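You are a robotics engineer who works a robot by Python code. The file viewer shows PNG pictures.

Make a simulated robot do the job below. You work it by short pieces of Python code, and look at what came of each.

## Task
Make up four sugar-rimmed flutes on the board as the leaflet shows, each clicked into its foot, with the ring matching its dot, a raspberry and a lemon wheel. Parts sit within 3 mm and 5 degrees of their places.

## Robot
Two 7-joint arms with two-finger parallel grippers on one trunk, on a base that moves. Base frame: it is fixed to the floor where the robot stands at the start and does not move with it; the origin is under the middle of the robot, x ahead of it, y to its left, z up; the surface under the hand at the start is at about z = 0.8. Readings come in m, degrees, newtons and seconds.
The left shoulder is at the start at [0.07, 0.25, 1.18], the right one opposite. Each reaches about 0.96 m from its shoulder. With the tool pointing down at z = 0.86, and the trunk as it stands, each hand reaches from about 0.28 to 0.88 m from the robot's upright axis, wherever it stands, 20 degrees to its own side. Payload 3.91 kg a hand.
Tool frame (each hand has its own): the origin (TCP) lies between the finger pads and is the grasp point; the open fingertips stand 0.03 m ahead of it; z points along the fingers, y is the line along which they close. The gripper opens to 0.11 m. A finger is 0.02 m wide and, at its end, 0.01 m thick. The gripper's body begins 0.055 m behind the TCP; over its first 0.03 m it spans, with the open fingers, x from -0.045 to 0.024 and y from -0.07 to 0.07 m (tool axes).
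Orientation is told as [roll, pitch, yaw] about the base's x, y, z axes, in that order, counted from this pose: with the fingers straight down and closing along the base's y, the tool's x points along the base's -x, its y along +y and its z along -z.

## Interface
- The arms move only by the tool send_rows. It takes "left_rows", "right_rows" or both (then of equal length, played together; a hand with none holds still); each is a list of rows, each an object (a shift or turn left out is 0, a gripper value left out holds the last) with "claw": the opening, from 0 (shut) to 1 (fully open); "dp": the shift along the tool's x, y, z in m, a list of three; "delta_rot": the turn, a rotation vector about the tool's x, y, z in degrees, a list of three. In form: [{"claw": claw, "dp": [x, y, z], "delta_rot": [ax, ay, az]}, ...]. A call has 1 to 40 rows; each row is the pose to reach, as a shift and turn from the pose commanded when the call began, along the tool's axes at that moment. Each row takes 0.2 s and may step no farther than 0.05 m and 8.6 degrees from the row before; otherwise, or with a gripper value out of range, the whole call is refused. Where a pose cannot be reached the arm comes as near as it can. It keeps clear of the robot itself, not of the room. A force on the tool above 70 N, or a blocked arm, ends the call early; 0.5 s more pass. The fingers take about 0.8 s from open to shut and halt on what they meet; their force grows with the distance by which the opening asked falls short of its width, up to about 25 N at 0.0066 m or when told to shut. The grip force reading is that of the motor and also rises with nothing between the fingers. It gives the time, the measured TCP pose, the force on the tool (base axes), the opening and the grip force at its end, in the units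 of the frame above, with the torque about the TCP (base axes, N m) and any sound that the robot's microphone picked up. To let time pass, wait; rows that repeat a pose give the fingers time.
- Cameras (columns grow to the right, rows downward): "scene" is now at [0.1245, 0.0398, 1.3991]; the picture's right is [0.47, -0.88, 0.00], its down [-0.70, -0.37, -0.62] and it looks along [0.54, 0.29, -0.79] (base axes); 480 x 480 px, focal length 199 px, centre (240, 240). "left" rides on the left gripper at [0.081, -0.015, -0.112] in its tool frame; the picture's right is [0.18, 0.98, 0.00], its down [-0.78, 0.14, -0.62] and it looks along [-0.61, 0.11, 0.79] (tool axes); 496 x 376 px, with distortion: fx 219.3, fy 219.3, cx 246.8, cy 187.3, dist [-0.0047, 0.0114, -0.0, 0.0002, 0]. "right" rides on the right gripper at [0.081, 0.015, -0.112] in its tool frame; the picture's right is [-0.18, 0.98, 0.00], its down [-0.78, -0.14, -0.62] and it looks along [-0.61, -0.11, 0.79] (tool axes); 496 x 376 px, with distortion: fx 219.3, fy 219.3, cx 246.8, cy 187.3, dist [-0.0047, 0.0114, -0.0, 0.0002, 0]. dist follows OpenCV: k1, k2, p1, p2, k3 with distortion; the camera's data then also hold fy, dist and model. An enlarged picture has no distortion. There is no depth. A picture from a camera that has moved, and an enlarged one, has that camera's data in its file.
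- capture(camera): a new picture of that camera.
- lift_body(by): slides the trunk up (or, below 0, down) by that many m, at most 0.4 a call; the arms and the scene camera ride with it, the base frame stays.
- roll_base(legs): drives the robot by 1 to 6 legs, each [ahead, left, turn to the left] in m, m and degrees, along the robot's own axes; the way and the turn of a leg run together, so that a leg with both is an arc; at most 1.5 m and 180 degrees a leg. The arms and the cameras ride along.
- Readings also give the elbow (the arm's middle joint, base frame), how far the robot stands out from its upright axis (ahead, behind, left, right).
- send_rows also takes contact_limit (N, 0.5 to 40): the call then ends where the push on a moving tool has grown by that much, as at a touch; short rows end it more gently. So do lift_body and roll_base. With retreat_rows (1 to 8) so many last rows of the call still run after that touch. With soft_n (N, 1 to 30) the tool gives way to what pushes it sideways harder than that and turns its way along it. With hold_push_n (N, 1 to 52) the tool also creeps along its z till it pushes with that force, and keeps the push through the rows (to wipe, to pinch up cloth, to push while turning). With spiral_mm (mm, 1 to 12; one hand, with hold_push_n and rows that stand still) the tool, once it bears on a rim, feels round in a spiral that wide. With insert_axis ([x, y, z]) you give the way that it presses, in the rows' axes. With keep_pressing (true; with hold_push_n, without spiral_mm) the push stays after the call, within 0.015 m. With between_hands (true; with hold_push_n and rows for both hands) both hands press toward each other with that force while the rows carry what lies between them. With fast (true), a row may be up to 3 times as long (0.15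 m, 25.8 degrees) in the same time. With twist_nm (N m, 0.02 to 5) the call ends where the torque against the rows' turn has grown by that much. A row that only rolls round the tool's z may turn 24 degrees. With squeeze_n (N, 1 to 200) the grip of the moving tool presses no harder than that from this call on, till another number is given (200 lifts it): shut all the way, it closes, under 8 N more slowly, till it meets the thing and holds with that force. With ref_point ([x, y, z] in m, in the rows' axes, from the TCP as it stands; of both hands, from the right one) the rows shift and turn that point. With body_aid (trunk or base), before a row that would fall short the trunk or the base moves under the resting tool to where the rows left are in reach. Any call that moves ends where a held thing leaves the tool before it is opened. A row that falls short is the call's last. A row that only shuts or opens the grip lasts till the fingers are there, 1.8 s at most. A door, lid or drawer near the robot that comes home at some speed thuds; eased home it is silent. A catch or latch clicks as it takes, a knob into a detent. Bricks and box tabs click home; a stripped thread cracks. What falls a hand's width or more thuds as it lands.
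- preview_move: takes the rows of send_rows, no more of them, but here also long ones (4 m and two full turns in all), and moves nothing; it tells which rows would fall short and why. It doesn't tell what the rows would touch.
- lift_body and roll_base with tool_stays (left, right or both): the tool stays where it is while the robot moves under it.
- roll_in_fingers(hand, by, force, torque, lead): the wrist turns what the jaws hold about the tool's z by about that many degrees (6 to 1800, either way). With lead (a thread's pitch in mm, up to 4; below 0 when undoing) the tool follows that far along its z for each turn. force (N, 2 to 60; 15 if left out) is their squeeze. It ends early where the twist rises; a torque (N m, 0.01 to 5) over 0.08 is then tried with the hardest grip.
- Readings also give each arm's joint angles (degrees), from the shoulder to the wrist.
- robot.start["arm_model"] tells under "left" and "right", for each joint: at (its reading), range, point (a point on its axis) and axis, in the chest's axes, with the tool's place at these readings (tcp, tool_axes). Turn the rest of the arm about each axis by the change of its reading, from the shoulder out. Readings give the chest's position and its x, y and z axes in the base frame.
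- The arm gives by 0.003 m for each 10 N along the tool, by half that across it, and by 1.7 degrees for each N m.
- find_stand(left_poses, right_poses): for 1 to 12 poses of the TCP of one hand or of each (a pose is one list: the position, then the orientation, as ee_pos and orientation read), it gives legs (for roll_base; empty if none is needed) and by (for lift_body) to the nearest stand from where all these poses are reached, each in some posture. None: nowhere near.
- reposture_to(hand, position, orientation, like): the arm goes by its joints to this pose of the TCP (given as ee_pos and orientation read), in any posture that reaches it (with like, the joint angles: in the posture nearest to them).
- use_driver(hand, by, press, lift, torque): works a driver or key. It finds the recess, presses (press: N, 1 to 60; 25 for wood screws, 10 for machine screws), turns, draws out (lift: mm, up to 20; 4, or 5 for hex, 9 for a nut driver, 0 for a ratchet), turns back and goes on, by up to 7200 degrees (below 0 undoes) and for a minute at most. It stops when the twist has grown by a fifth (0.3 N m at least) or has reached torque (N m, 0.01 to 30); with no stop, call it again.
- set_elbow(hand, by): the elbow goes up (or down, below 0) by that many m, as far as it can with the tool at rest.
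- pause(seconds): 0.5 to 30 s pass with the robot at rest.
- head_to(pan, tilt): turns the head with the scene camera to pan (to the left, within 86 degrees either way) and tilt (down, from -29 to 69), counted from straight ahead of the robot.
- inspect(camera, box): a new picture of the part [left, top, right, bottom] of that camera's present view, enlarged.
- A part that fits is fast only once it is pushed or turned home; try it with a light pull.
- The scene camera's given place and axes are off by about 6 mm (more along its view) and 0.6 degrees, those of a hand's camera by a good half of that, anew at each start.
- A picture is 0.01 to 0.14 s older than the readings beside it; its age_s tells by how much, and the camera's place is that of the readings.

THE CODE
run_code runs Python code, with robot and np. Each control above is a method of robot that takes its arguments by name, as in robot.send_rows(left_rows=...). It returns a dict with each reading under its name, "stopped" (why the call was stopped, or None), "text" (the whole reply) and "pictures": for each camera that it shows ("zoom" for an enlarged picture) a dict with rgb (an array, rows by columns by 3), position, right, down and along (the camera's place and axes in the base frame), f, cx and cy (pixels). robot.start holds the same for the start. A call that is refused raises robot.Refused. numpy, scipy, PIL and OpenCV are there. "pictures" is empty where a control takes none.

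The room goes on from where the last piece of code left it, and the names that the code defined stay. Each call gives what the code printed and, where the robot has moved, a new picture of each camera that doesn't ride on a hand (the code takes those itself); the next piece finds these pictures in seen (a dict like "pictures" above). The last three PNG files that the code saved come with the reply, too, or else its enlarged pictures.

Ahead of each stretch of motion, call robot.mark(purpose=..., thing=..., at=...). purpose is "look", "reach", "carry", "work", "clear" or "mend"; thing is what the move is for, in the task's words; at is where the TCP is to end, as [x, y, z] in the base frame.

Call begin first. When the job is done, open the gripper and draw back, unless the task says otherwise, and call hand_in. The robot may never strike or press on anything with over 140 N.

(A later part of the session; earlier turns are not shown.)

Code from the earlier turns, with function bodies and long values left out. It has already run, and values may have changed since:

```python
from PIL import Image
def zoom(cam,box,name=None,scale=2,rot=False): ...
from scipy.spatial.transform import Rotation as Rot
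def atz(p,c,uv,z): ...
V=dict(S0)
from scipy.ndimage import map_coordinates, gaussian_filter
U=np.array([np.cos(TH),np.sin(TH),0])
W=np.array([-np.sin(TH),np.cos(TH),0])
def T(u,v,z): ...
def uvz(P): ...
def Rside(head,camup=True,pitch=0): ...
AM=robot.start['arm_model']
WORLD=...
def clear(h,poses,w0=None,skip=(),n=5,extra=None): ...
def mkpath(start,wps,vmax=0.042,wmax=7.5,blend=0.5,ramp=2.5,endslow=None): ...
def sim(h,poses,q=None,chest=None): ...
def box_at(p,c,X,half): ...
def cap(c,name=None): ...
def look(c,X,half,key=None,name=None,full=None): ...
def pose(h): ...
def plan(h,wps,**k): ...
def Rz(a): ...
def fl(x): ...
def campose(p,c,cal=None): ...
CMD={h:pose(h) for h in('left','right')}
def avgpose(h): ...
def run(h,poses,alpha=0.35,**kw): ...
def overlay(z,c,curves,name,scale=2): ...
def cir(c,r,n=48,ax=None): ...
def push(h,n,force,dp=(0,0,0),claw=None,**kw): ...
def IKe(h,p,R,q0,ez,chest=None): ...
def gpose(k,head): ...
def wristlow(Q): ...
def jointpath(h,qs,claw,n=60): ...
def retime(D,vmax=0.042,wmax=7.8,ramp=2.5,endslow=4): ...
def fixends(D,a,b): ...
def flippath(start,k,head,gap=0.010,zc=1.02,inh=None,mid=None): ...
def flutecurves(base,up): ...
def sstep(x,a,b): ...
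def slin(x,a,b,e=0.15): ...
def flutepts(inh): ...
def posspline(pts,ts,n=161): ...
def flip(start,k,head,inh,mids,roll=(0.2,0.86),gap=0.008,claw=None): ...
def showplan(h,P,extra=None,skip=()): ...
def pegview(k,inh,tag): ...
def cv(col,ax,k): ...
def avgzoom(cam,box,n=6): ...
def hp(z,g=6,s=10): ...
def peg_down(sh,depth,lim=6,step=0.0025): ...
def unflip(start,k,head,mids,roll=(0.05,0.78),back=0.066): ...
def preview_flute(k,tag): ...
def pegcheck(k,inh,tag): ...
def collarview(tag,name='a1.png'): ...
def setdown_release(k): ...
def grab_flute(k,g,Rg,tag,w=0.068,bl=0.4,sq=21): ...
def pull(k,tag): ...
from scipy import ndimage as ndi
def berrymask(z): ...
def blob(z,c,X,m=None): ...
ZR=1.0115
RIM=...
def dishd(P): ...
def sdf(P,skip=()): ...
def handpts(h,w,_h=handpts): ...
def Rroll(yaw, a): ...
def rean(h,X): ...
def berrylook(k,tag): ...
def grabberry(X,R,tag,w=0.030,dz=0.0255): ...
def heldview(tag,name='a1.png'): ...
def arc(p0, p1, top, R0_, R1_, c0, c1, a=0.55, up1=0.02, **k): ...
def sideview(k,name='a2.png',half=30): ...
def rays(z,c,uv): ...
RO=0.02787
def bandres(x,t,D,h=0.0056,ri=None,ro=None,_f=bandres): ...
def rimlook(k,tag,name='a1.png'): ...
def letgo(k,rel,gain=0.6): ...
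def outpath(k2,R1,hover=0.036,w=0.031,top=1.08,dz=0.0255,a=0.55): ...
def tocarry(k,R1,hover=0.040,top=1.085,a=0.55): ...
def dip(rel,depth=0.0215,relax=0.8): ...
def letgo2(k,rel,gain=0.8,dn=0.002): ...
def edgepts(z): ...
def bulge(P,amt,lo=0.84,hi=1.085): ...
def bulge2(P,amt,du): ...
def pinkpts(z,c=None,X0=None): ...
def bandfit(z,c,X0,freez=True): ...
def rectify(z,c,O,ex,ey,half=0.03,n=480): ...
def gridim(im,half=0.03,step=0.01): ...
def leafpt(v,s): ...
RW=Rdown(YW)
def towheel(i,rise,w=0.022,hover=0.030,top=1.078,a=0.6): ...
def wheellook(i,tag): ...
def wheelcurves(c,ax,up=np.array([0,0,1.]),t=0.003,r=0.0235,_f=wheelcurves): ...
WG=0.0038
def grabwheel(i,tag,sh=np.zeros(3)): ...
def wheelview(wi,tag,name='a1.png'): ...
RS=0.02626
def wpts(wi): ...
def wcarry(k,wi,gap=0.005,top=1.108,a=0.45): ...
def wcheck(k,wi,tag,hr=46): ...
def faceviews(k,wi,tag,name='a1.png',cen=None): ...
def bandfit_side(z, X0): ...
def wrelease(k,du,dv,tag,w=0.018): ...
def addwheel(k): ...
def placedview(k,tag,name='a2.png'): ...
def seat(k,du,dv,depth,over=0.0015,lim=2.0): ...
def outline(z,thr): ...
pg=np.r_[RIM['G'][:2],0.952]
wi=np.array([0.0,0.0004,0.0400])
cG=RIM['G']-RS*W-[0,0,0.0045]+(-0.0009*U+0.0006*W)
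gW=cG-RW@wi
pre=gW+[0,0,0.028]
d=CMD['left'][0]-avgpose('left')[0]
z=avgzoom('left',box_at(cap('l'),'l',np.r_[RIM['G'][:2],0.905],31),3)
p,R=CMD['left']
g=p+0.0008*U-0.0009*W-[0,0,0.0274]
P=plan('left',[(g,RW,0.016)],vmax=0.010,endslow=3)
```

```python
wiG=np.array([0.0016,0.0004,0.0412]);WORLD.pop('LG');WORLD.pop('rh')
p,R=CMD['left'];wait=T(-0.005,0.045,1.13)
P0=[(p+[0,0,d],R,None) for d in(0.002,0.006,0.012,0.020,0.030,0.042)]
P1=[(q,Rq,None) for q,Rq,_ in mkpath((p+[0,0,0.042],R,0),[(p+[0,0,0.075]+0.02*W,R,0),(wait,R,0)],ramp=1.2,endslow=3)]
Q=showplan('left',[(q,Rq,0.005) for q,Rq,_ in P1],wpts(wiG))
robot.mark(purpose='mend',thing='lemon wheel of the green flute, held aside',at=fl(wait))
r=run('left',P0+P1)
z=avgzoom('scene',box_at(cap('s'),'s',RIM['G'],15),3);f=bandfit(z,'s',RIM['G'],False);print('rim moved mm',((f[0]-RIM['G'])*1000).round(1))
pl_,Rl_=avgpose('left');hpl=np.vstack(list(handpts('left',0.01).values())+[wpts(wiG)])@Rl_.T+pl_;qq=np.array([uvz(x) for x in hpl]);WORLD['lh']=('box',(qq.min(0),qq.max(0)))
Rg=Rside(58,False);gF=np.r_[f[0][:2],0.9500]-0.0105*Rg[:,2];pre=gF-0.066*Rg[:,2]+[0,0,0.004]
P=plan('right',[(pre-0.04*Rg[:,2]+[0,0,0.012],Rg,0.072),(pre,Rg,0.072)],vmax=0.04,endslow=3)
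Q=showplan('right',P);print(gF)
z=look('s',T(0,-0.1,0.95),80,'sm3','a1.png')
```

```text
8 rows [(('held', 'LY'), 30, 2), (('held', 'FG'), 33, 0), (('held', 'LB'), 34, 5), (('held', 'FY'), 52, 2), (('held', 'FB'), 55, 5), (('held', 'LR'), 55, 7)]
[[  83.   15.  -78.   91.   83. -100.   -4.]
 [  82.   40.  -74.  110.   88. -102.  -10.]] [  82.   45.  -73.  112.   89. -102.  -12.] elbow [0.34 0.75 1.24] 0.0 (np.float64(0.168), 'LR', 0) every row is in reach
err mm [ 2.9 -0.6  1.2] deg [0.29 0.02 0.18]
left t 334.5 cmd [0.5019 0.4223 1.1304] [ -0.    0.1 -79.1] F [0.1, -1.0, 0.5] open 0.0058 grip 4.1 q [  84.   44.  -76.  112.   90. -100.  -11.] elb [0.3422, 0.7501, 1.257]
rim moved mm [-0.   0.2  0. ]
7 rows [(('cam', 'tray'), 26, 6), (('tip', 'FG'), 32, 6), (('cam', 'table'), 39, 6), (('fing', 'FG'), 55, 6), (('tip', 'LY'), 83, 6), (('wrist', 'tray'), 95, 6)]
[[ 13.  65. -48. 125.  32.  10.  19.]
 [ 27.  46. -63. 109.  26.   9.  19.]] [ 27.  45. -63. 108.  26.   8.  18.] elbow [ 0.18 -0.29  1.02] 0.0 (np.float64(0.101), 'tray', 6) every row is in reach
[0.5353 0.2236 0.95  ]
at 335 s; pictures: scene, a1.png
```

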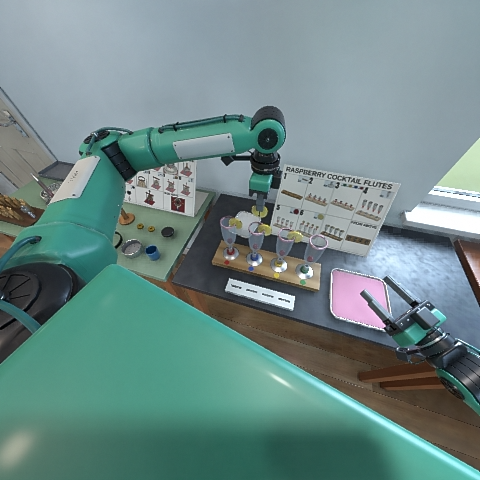

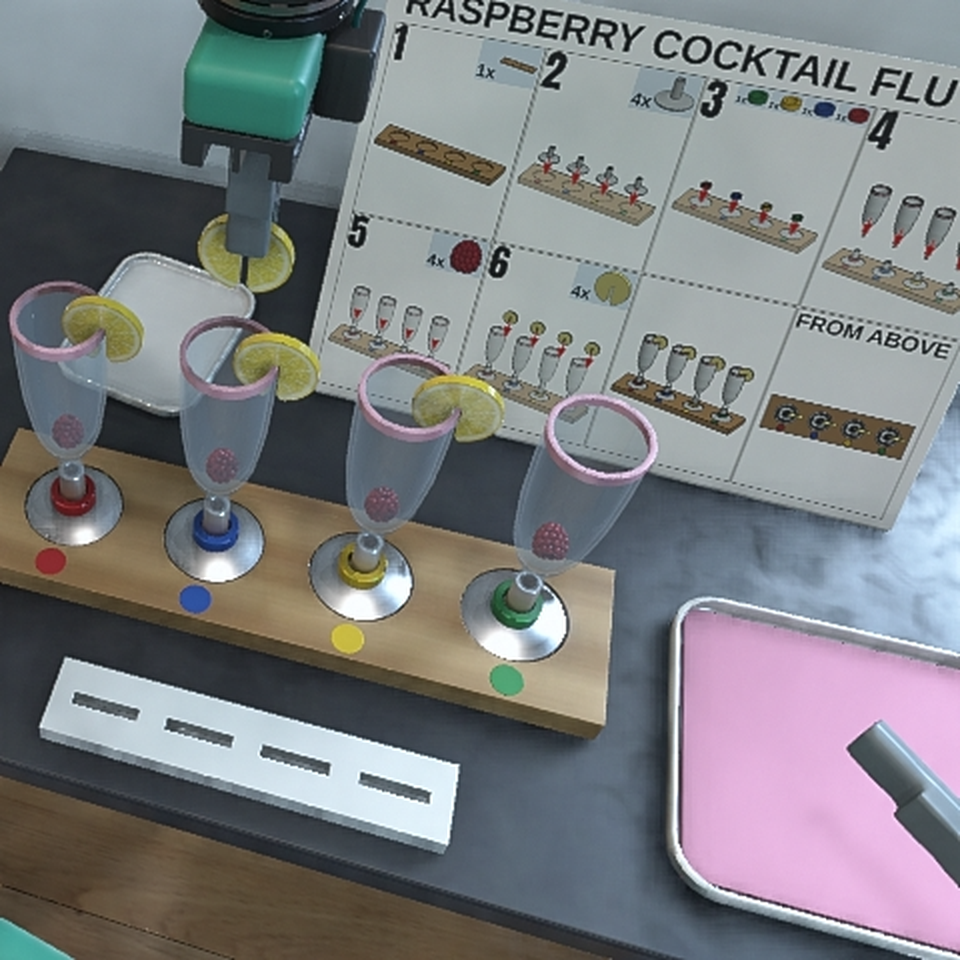

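```python
gF[2]=0.952;pre=gF-0.066*Rg[:,2]+[0,0,0.003]
P=plan('right',[(pre-0.04*Rg[:,2]+[0,0,0.012],Rg,0.072),(pre,Rg,0.072)],vmax=0.04,endslow=3)
robot.mark(purpose='mend',thing='green flute, to right its toppled raspberry',at=fl(gF))
r=run('right',P,alpha=0.25)
pa,Ra=avgpose('right');pc,Rc=pose('right')
z=zoom('right',[130,0,380,230]);V['rm4']=z
ax=np.r_[RIM['G'][:2],0]
overlay(z,'r',[(cir(ax+[0,0,ZR],RO,60),'cyan'),(cir(ax+[0,0,0.952],0.0267,60),'yellow'),(cir(ax+[0,0,0.905],0.0102,30),'lime')],'a1.png')
print('axis in tool, by map',Ra.T@(ax+[0,0,0.952]-pa),'by camera pose',Rc.T@(ax+[0,0,0.952]-pc))
z=avgzoom('right',box_at(cap('r'),'r',ax+[0,0,0.905],33),3);V['rm4b']=z
Image.fromarray(z['rgb'].astype('uint8')).resize((992,750),Image.LANCZOS).rotate(180).save('a2.png')
```

```text
err mm [ 1.7 -2.7 -1.9] deg [-0.03  0.22 -0.01]
right t 336.3 cmd [0.5008 0.1669 0.9545] [ 51.  -89.9   7. ] F [0.3, -0.1, 0.2] open 0.0724 grip 0.0 q [ 27.  45. -63. 108.  24.   9.  20.] elb [0.1786, -0.289, 1.0255]
axis in tool, by map [0.0009 0.0028 0.0778] by camera pose [0.0007 0.0031 0.0786]
at 336 s; pictures: scene, a1.png, a2.png
```

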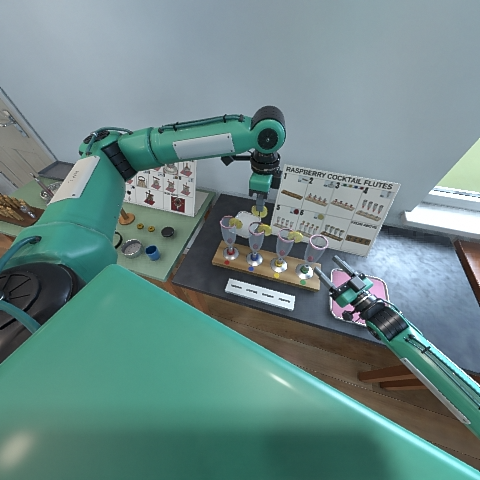

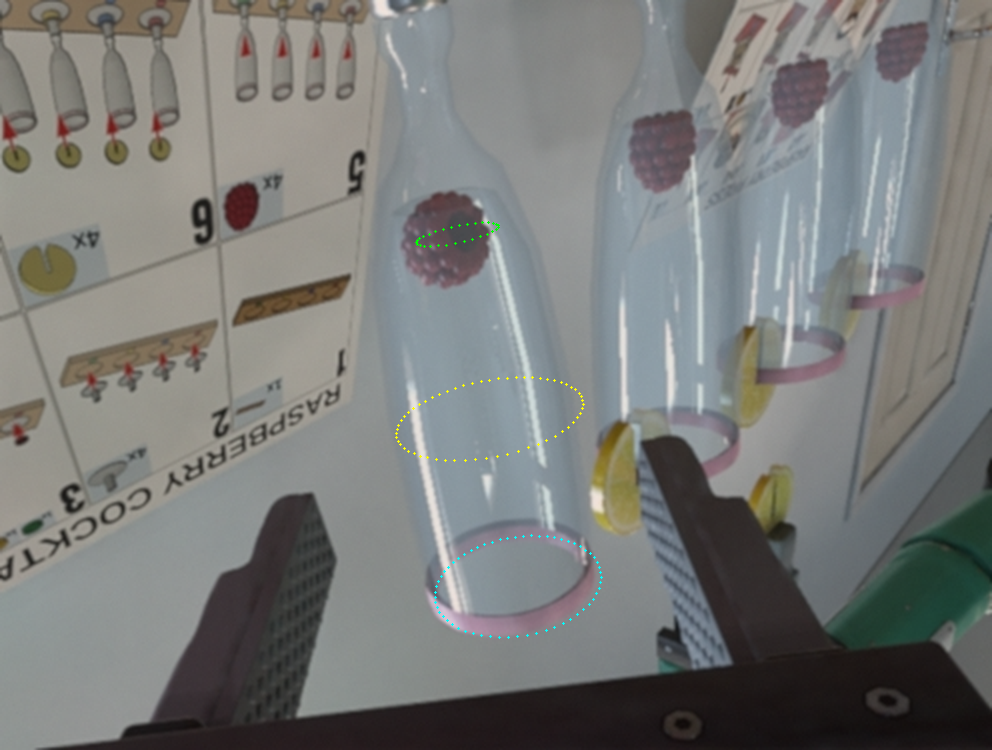

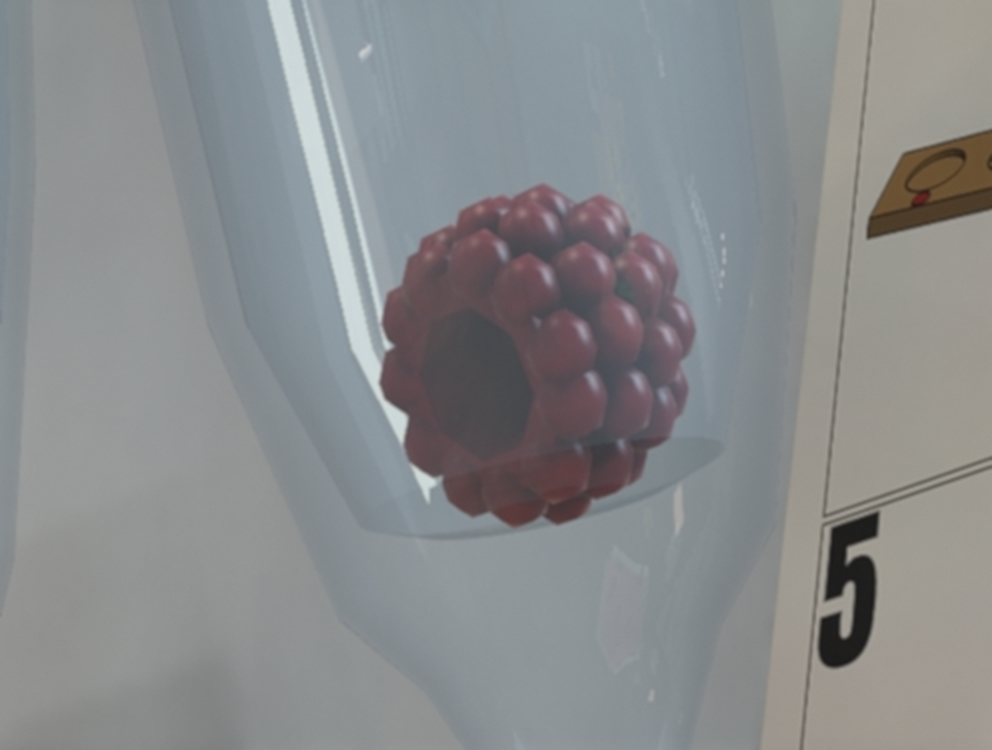

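```python
pr=cap('r');out=[]
for k in 'YG':
    ax=np.r_[RIM[k][:2],0.903]
    z=avgzoom('right',box_at(pr,'r',ax,38),3);t,_=campose(z,'r');d=ax-t;d[2]=0;d/=np.linalg.norm(d);e1=np.cross(d,[0,0,1.])
    im=gridim(rectify(z,'r',ax,e1,np.array([0,0,1.]),half=0.025,n=600),half=0.025,step=0.005);out.append(im);print(k,'view dir uv',d@U,d@W,'cam z',t[2],np.linalg.norm((ax-t)[:2]))
Image.fromarray(np.hstack(out).astype('uint8')).save('a1.png')
```

```text
Y view dir uv 0.5136716974586054 0.8579868222939062 cam z 0.8700662248920674 0.2734205161170428
G view dir uv 0.7166754392801634 0.6974068502191422 cam z 0.8700662248920674 0.1944880198385081
at 336 s; pictures: a1.png
```

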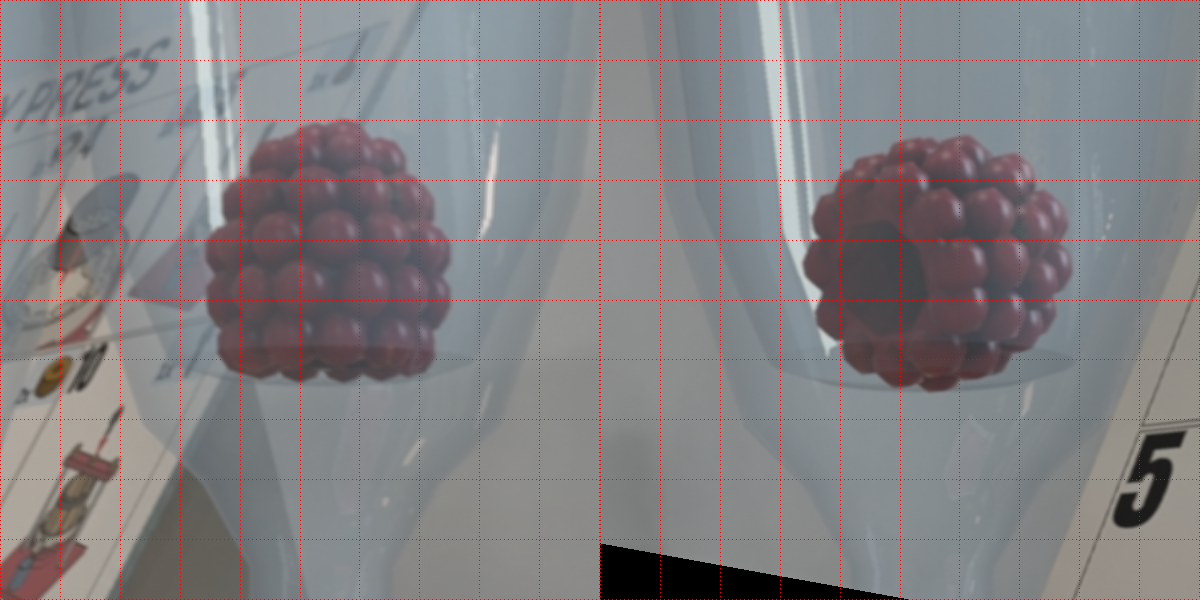

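```python
P=plan('right',[(gF+0.0006*Rg[:,1],Rg,0.066)],vmax=0.02,endslow=4);print(len(P),clear('right',P,n=4))
r=run('right',P,alpha=0.25)
pa,Ra=avgpose('right');pc,Rc=pose('right');print('axis in tool',Ra.T@(np.r_[RIM['G'][:2],0.952]-pa),Rc.T@(np.r_[RIM['G'][:2],0.952]-pc))
inh=np.array([0.0889,0,0.0105]);collarview('m5')
z=look('s',RIM['G']-[0,0,0.06],30,'sm5','a2.png')
```

```text
6 [(('tip', 'FG'), 6, 5), (('fing', 'FG'), 7, 5), (('cam', 'tray'), 24, 3), (('tip', 'LY'), 26, 5)]
err mm [ 0.  -0.4 -0. ] deg [ 0.33 -0.23  0.13]
right t 338.0 cmd [0.5348 0.2238 0.952 ] [-177.4  -89.9 -124.6] F [-0.1, 0.0, -0.4] open 0.0667 grip 0.1 q [ 31.  36. -64. 102.  24.   6.  19.] elb [0.2136, -0.2359, 1.0006]
axis in tool [ 0.0001 -0.0005  0.0107] [0.0008 0.0004 0.0106]
at 338 s; pictures: scene, a1.png, a2.png
```

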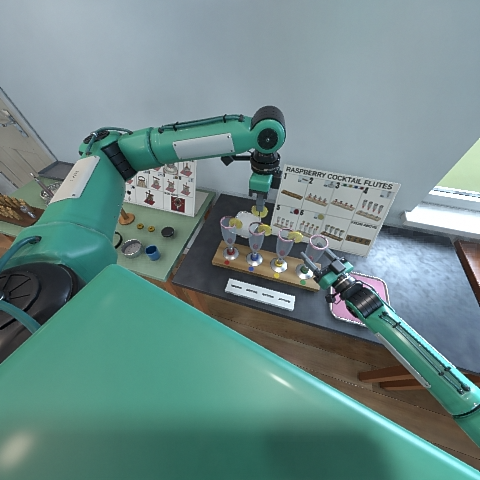

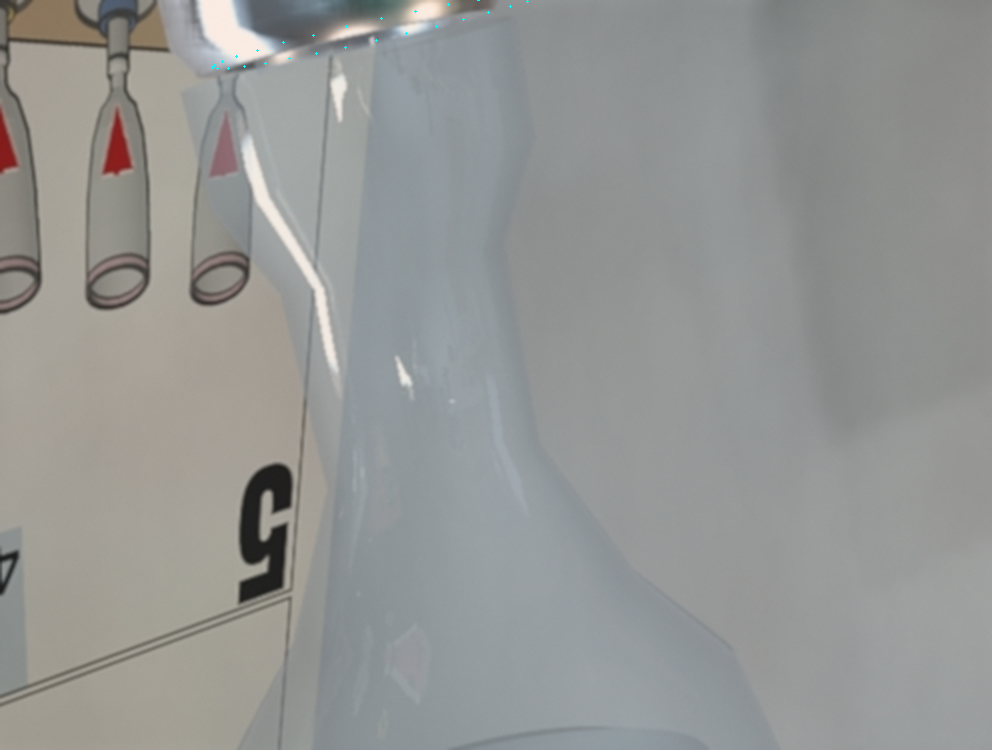

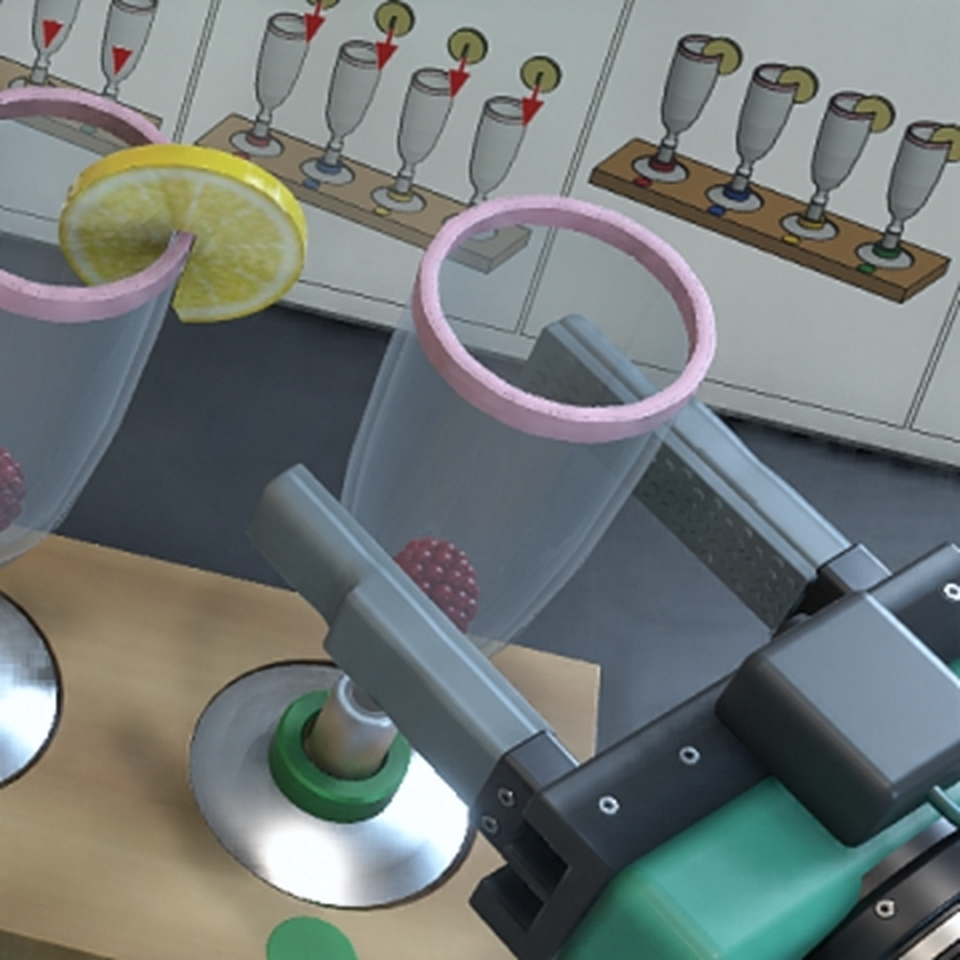

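```python
p,R=CMD['right'];q=p-0.0015*R[:,1]+[0,0,0.0004]
r=run('right',[(q,R,0.062),(q,R,0.0)],squeeze_n=21,alpha=0.15)
pa,Ra=avgpose('right');GRIP=(pa.copy(),Ra.copy());GRIPCMD=CMD['right']
collarview('m6')
def berryview(tag,name='a2.png',half=0.04,c=0.040):
    pc,Rc=pose('right');O=pc+Rc@np.array([c,0,0.0105])
    z=avgzoom('right',box_at(cap('r'),'r',O,95),2);V['r'+tag]=z
    im=rectify(z,'r',O,-Rc[:,1],-Rc[:,0],half=half,n=800)
    Image.fromarray(gridim(im,half=half,step=0.01).astype('uint8')).save(name)
berryview('m6b')
```

```text
err mm [ 0.2  0.8 -0.6] deg [-0.06 -0.02  0.17]
right t 339.0 cmd [0.5361 0.2231 0.9523] [-172.9  -89.9 -129.1] F [-1.0, 1.1, 0.0] open 0.0514 grip 20.2 q [ 31.  36. -64. 102.  24.   6.  20.] elb [0.2157, -0.2361, 0.9994]
at 339 s; pictures: scene, a1.png, a2.png
```

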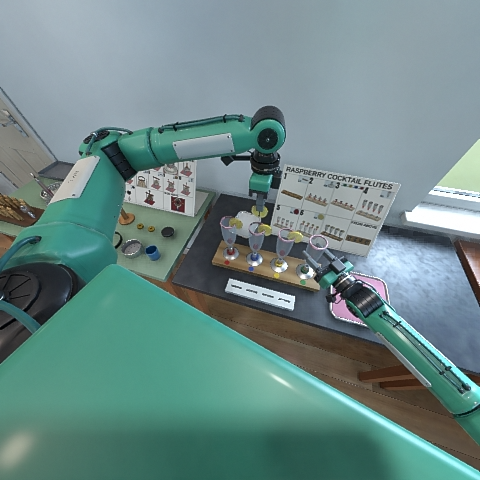

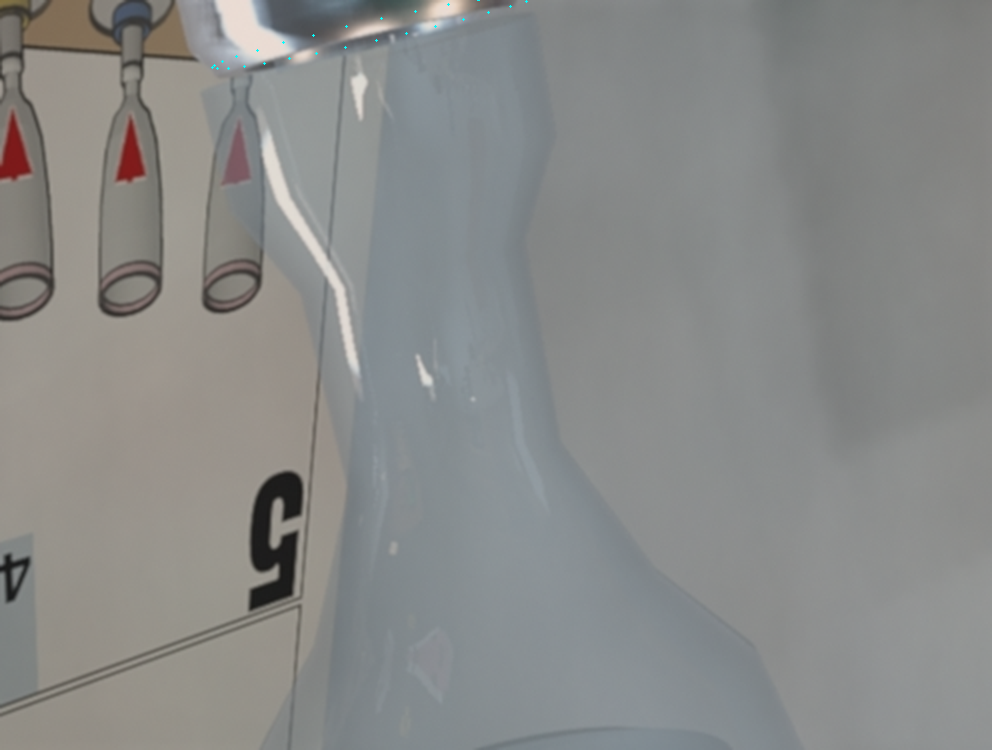

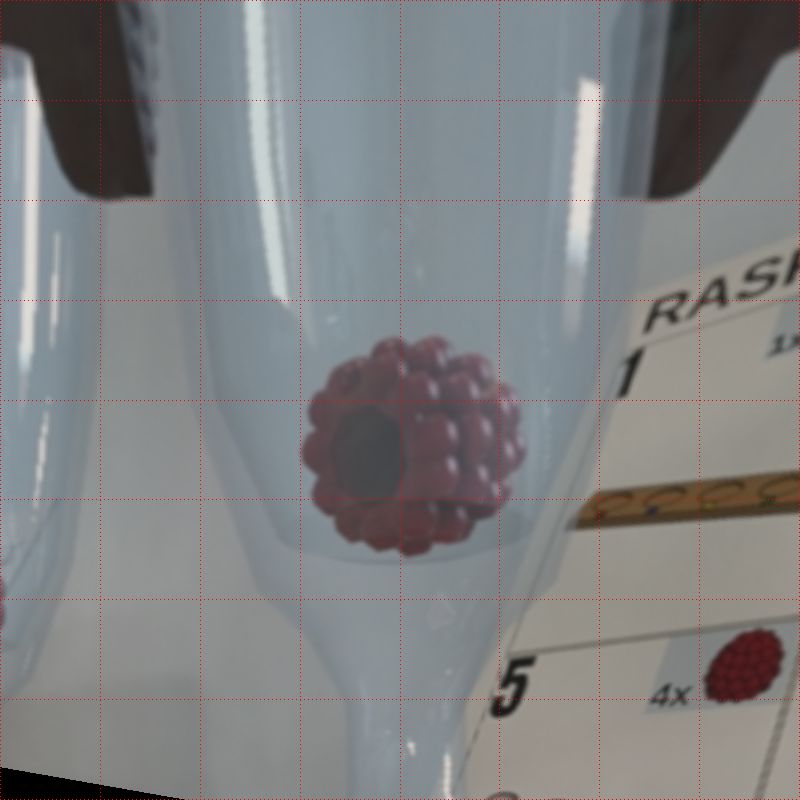

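```python
inh=np.array([0.0878,-0.0005,0.0105]);FGsave=WORLD.pop('FG');sGsave=WORLD.pop('sG');rGsave=WORLD.pop('ringG')
def wholeflute():
    a=np.linspace(0,2*np.pi,17)[:-1];L=[]
    for x,r in((-0.060,0.028),(-0.03,0.027),(0.02,0.0255),(0.04,0.021),(0.06,0.013),(0.09,0.009),(0.118,0.015),(0.131,0.033),(0.1345,0.033)):
        L.append(np.c_[np.full(16,x),r*np.cos(a),0.0105+r*np.sin(a)])
    return np.vstack(L)
WF=wholeflute()
def Rpour(head,pitch,roll):
    R0_=Rside(head,False)
    return Rot.from_rotvec(np.radians(pitch)*R0_[:,1]).as_matrix()@R0_@Rot.from_euler('z',roll,degrees=True).as_matrix()
print(Rpour(58,30,0)[:,2],-Rpour(58,0,60)[:,0])
p,R=CMD['right'];dR=Rpour(58,0,0).T@R
S1=np.array([0.478,0.075,0.935])
X=posspline([p+[0,0,0.012],p+[0.0,-0.004,0.034],np.array([0.52,0.16,0.99]),np.array([0.495,0.10,0.972]),S1],[0,0.12,0.36,0.66,1]);S=np.linspace(0,1,len(X))
D=[(x,Rpour(58-6*float(sstep(s,0.2,1)),0,65*float(slin(s,0.3,1.0)))@dR,0.0) for x,s in zip(X,S)]
P0=[(p+[0,0,d],R,0.0) for d in(0.002,0.006,0.012)]
P1=retime(D,vmax=0.03,wmax=6.5,ramp=1.5,endslow=3)
Q=showplan('right',P1,WF);print(np.array([np.r_[q[0],(q[0]+WF@q[1].T)[:,2].min()] for q in P1]).round(3))
```

```text
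[ 0.4589  0.7344 -0.5   ] [ 0.7344 -0.4589  0.5   ]
15 rows [(('tip', 'LY'), 15, 0), (('held', 'board'), 22, 0), (('held', 'LY'), 24, 0), (('held', 'tray'), 33, 7), (('tip', 'FY'), 36, 0), (('held', 'table'), 42, 7)]
[[ 33.  37. -64. 104.  24.   3.  20.]
 [ 29.  51. -63. 111.  34.   9.  32.]
 [ 26.  56. -64. 112.  48.  16.  49.]] [ 26.  57. -69. 110.  52.  20.  61.] elbow [ 0.15 -0.34  1.08] 0.0 (np.float64(0.103), 'table', 14) every row is in reach
[[0.536 0.222 0.978 0.844]
 [0.532 0.201 0.989 0.854]
 [0.524 0.173 0.99  0.855]
 [0.517 0.151 0.99  0.853]
 [0.512 0.138 0.987 0.849]
 [0.507 0.125 0.984 0.846]
 [0.502 0.114 0.979 0.843]
 [0.497 0.105 0.975 0.842]
 [0.494 0.098 0.97  0.842]
 [0.49  0.092 0.965 0.843]
 [0.487 0.086 0.96  0.846]
 [0.484 0.082 0.954 0.849]
 [0.482 0.078 0.948 0.852]
 [0.48  0.076 0.942 0.852]
 [0.478 0.075 0.935 0.848]]
at 339 s; pictures: scene
```

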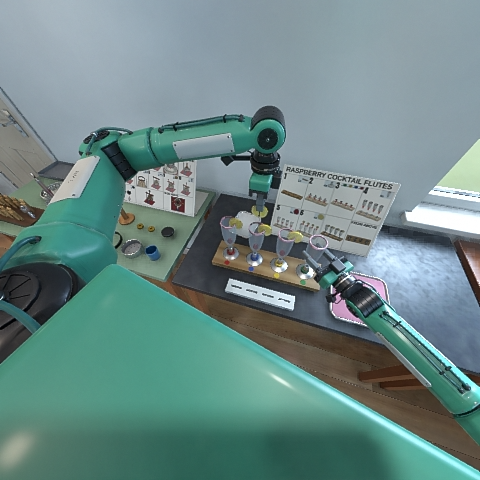

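```python
robot.mark(purpose='mend',thing='green flute, tipped to right its raspberry',at=fl(S1))
r=run('right',P0+P1,alpha=0.2)
collarview('m7');berryview('m7b')
z=look('s',S1,45,'sm7','a3.png')
```

```text
err mm [-1.5 -1.2 -0.1] deg [-0.08 -0.31 -0.11]
right t 343.1 cmd [0.4777 0.0748 0.935 ] [ 90.1 -25.1 -38.1] F [1.3, 0.9, -1.7] open 0.0514 grip 20.2 q [ 25.  58. -68. 110.  52.  21.  60.] elb [0.1429, -0.3412, 1.0744]
at 343 s; pictures: scene, a1.png, a2.png, a3.png
```

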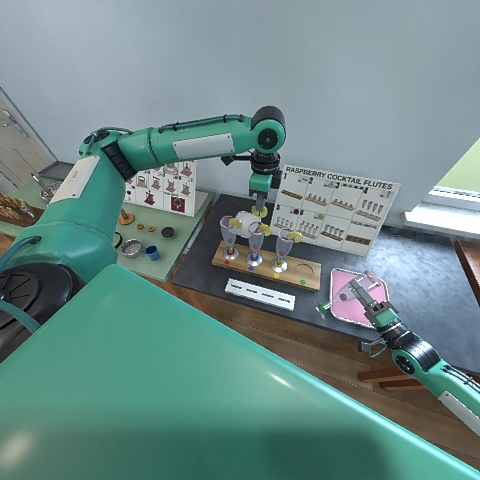

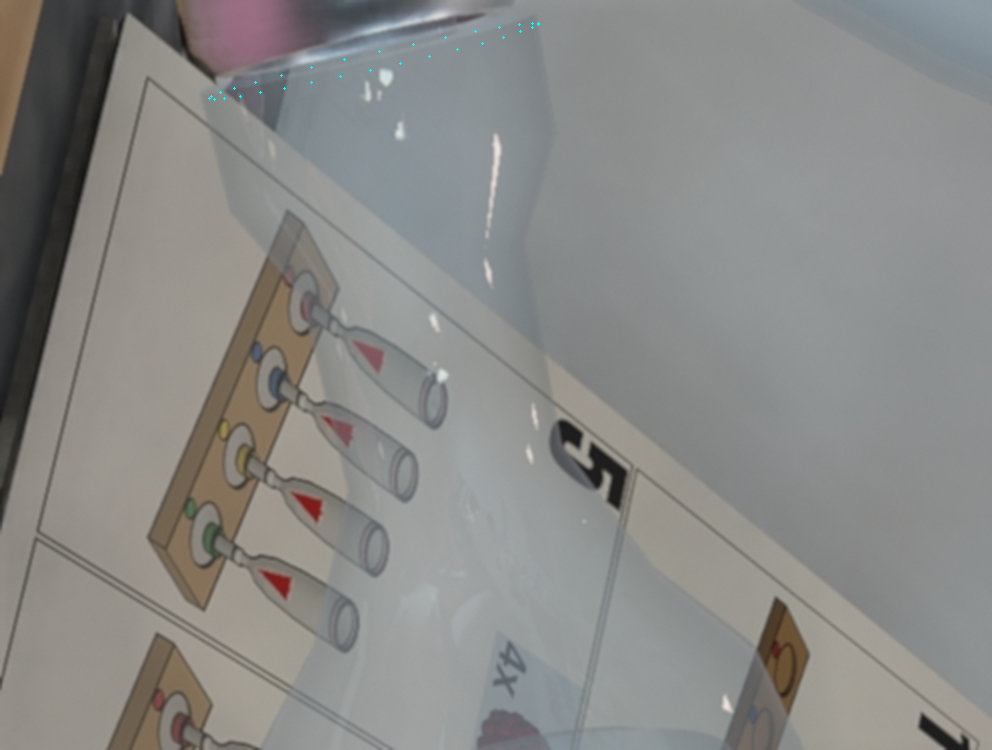

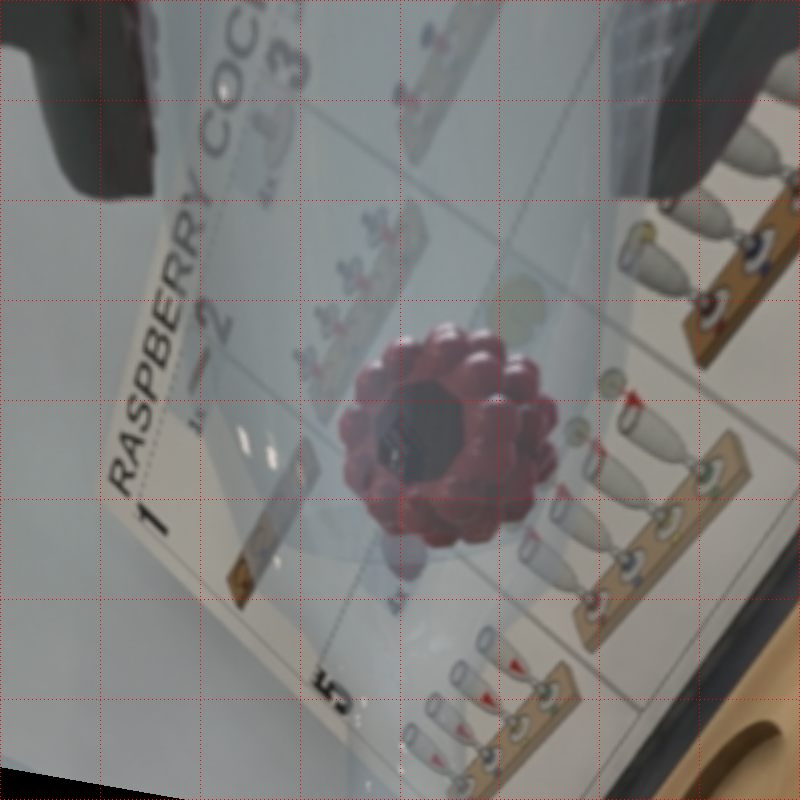

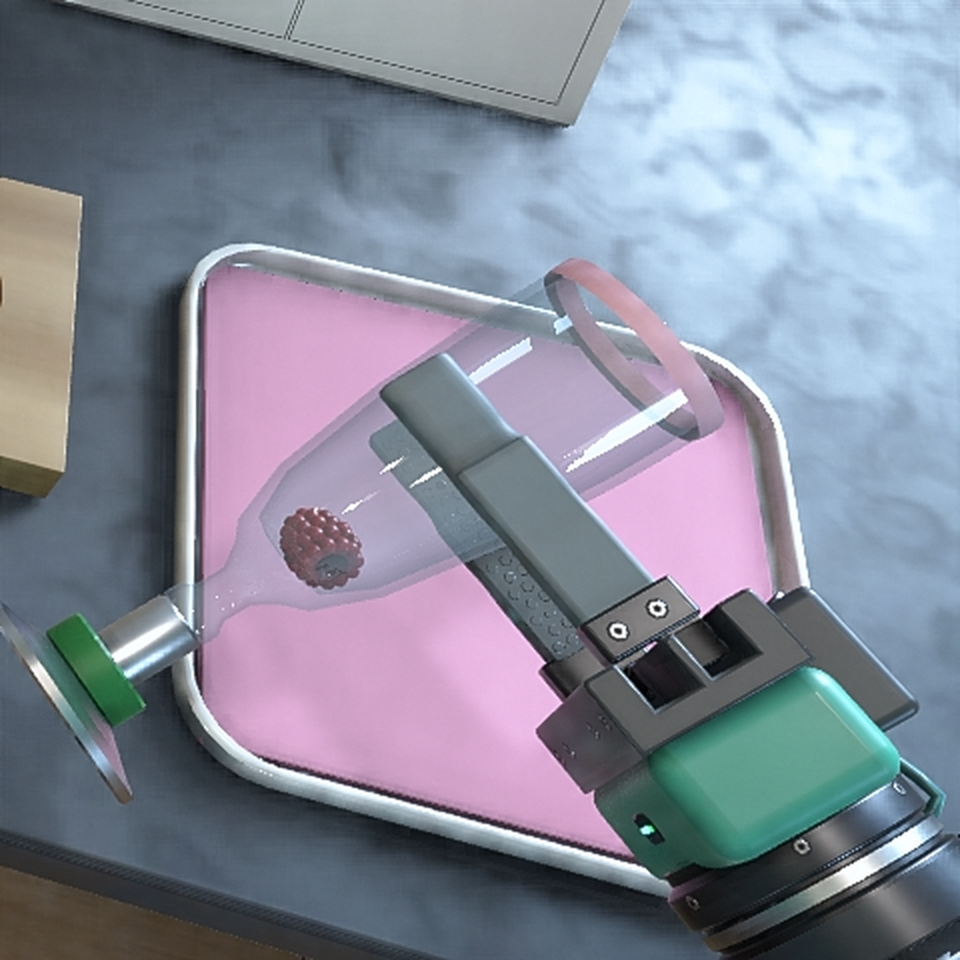

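```python
def pourpath(a0,a1,p1,n=None,wmax=5.5,vmax=0.02,endslow=2):
    p0,_=CMD['right'];S=np.linspace(0,1,40)
    D=[(p0+(p1-p0)*s,Rpour(*(np.array(a0)+(np.array(a1)-np.array(a0))*s))@dR,0.0) for s in S]
    return retime(D,vmax=vmax,wmax=wmax,ramp=1.2,endslow=endslow)
A1=(52,0,65);A2=(52,30,73);S2=np.array([0.472,0.072,0.908])
P=pourpath(A1,A2,S2)
Q=showplan('right',P,WF);print(np.array([np.r_[q[0],(q[0]+WF@q[1].T)[:,2].min()] for q in P]).round(3)[[0,-1]],'mouth',uvz(S2+P[-1][1]@[-0.06,0,0.0105]))
r=run('right',P,alpha=0.2)
berryview('m8b',c=0.03,half=0.045);collarview('m8')
z=look('s',S2,35,'sm8','a3.png')
```

```text
7 rows [(('held', 'table'), 38, 6), (('tip', 'tray'), 48, 6), (('body', 'tray'), 48, 0), (('fing', 'tray'), 56, 6), (('held', 'tray'), 58, 1), (('tip', 'table'), 61, 6)]
[[ 26.  58. -68. 111.  53.  16.  60.]
 [ 18.  55. -51. 117.  50. -21.  69.]] [ 19.  55. -51. 117.  50. -24.  70.] elbow [ 0.13 -0.33  1.05] 0.0001 (np.float64(0.11), 'table', 0) every row is in reach
[[0.477 0.074 0.932 0.847]
 [0.472 0.072 0.908 0.837]] mouth [-0.0479 -0.3254  0.918 ]
err mm [ 0.9 -0.4 -0.9] deg [-0.18  0.17  0.01]
right t 345.3 cmd [0.4722 0.0719 0.9078] [ 58.9 -14.7 -29.4] F [0.5, -0.2, -1.2] open 0.0514 grip 20.0 q [ 15.  53. -46. 118.  52. -27.  66.] elb [0.1154, -0.3265, 1.0422]
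at 345 s; pictures: scene, a2.png, a1.png, a3.png
```

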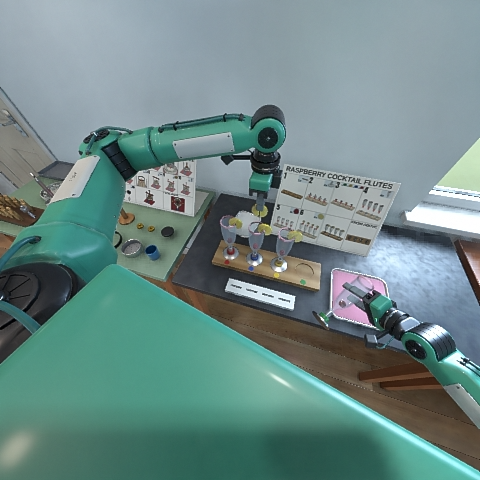

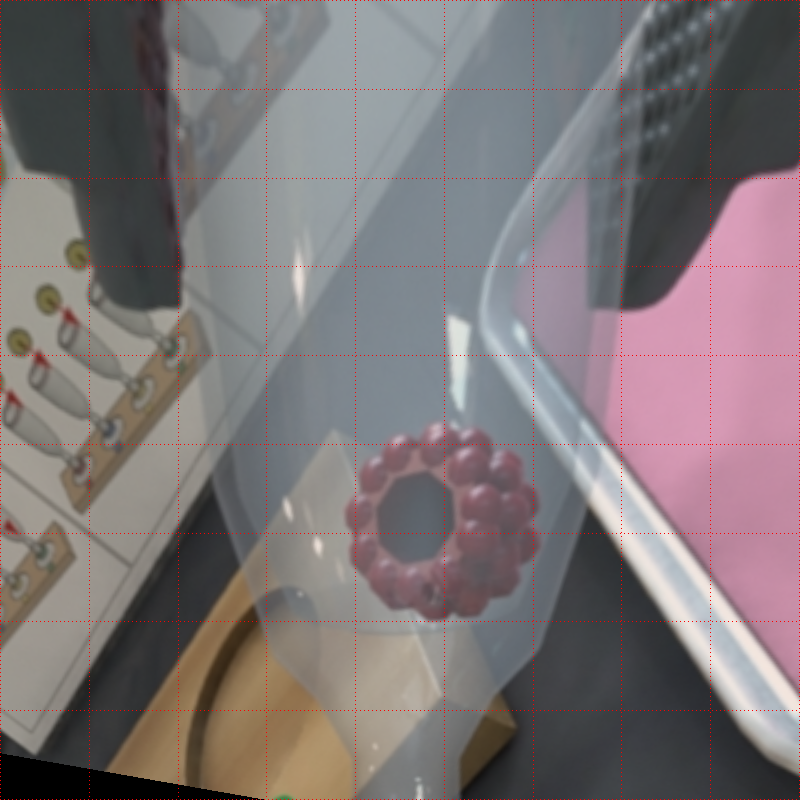

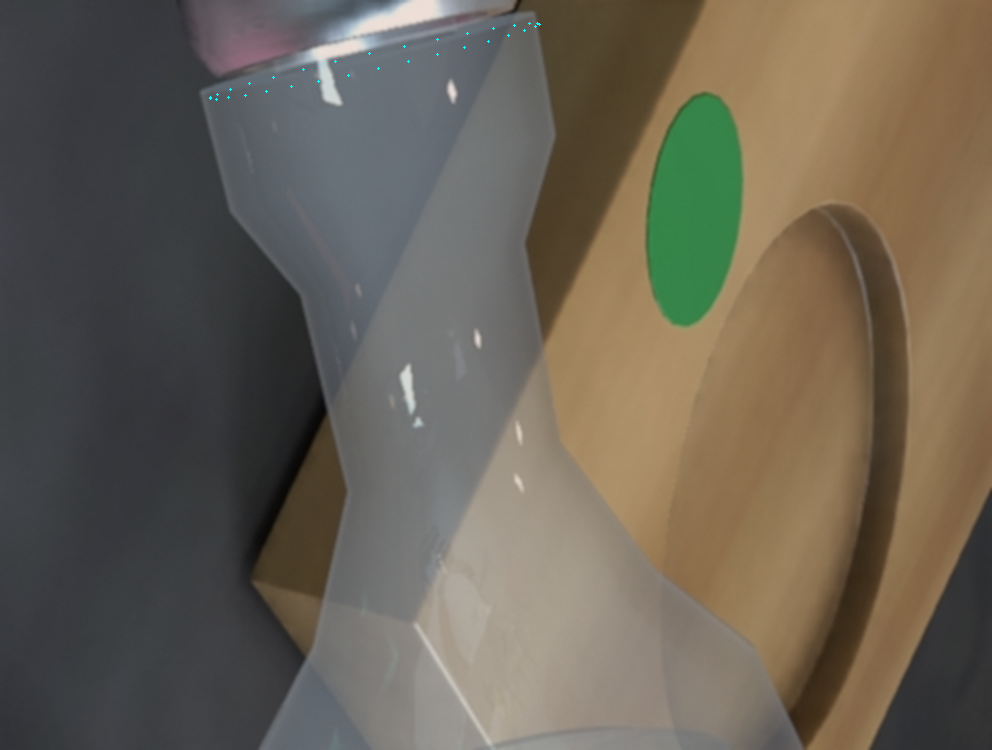

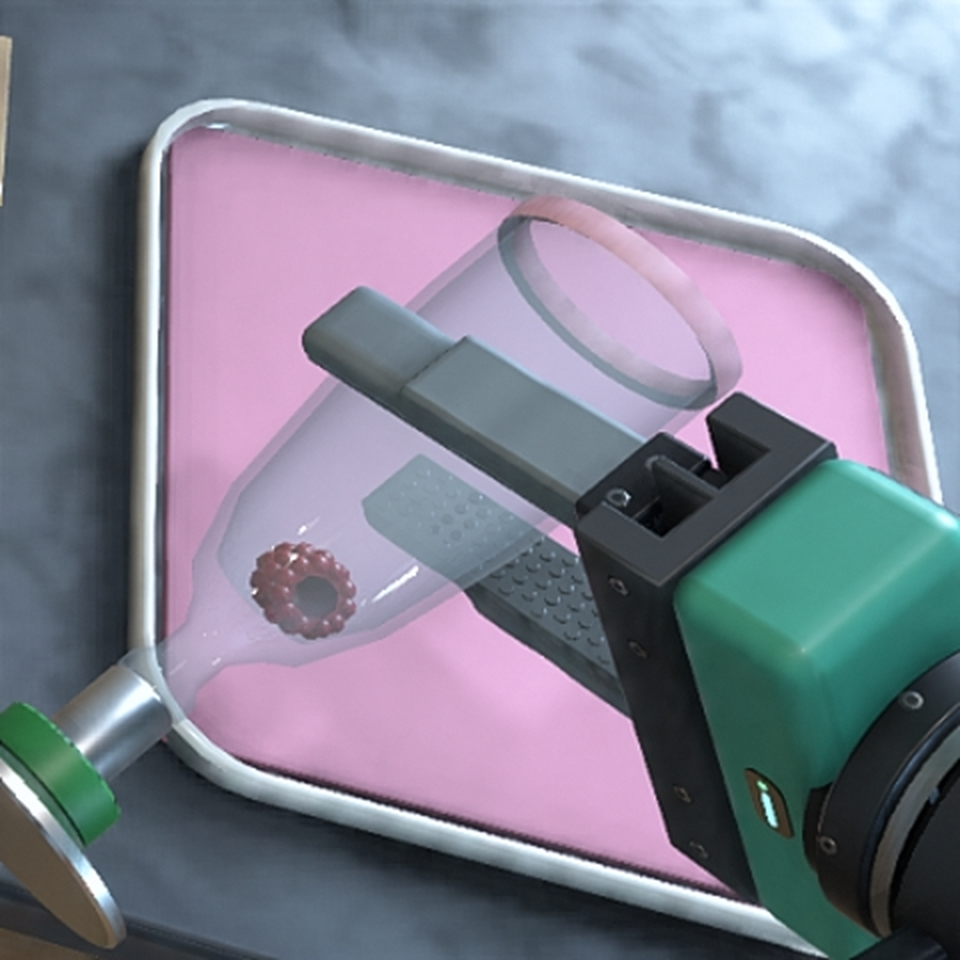

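```python
A3=(52,32,89);S3=np.array([0.470,0.072,0.871])
P=pourpath(A2,A3,S3,wmax=4,vmax=0.012)
Q=showplan('right',P,WF);print(np.array([np.r_[q[0],(q[0]+WF@q[1].T)[:,2].min()] for q in P]).round(3)[[0,-1]],'mouth',uvz(S3+P[-1][1]@[-0.06,0,0.0105]))
assert min(d for _,d,_ in clear('right',[(p,R,0.052) for p,R,_ in P],extra=WF))>=8
robot.mark(purpose='mend',thing='toppled raspberry, tipped out of the green flute onto the tray',at=fl(S3))
r=run('right',P,alpha=0.2)
berryview('m9b',c=0.01,half=0.06)
z=look('s',T(-0.044,-0.35,0.83),42,'sm9','a3.png')
```

```text
6 rows [(('tip', 'tray'), 12, 5), (('fing', 'tray'), 21, 5), (('tip', 'table'), 25, 5), (('held', 'tray'), 26, 5), (('body', 'tray'), 28, 5), (('held', 'table'), 32, 5)]
[[ 15.  53. -46. 117.  52. -27.  67.]
 [ 11.  49. -44. 114.  53. -28.  76.]] [ 11.  49. -44. 114.  53. -28.  76.] elbow [ 0.1  -0.31  1.01] 0.0 (np.float64(0.132), 'tray', 5) every row is in reach
[[0.472 0.072 0.904 0.836]
 [0.47  0.072 0.871 0.831]] mouth [-0.0545 -0.3325  0.8664]
err mm [ 0.1  0.9 -0.4] deg [ 0.18 -0.13 -0.04]
right t 346.8 cmd [0.47   0.0722 0.8709] [ 58.1  -0.9 -37.6] F [0.7, 0.6, -2.4] open 0.0514 grip 19.6 q [ 11.  49. -43. 114.  53. -28.  76.] elb [0.0997, -0.3098, 1.0144]
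at 347 s; pictures: scene, a2.png, a3.png
```

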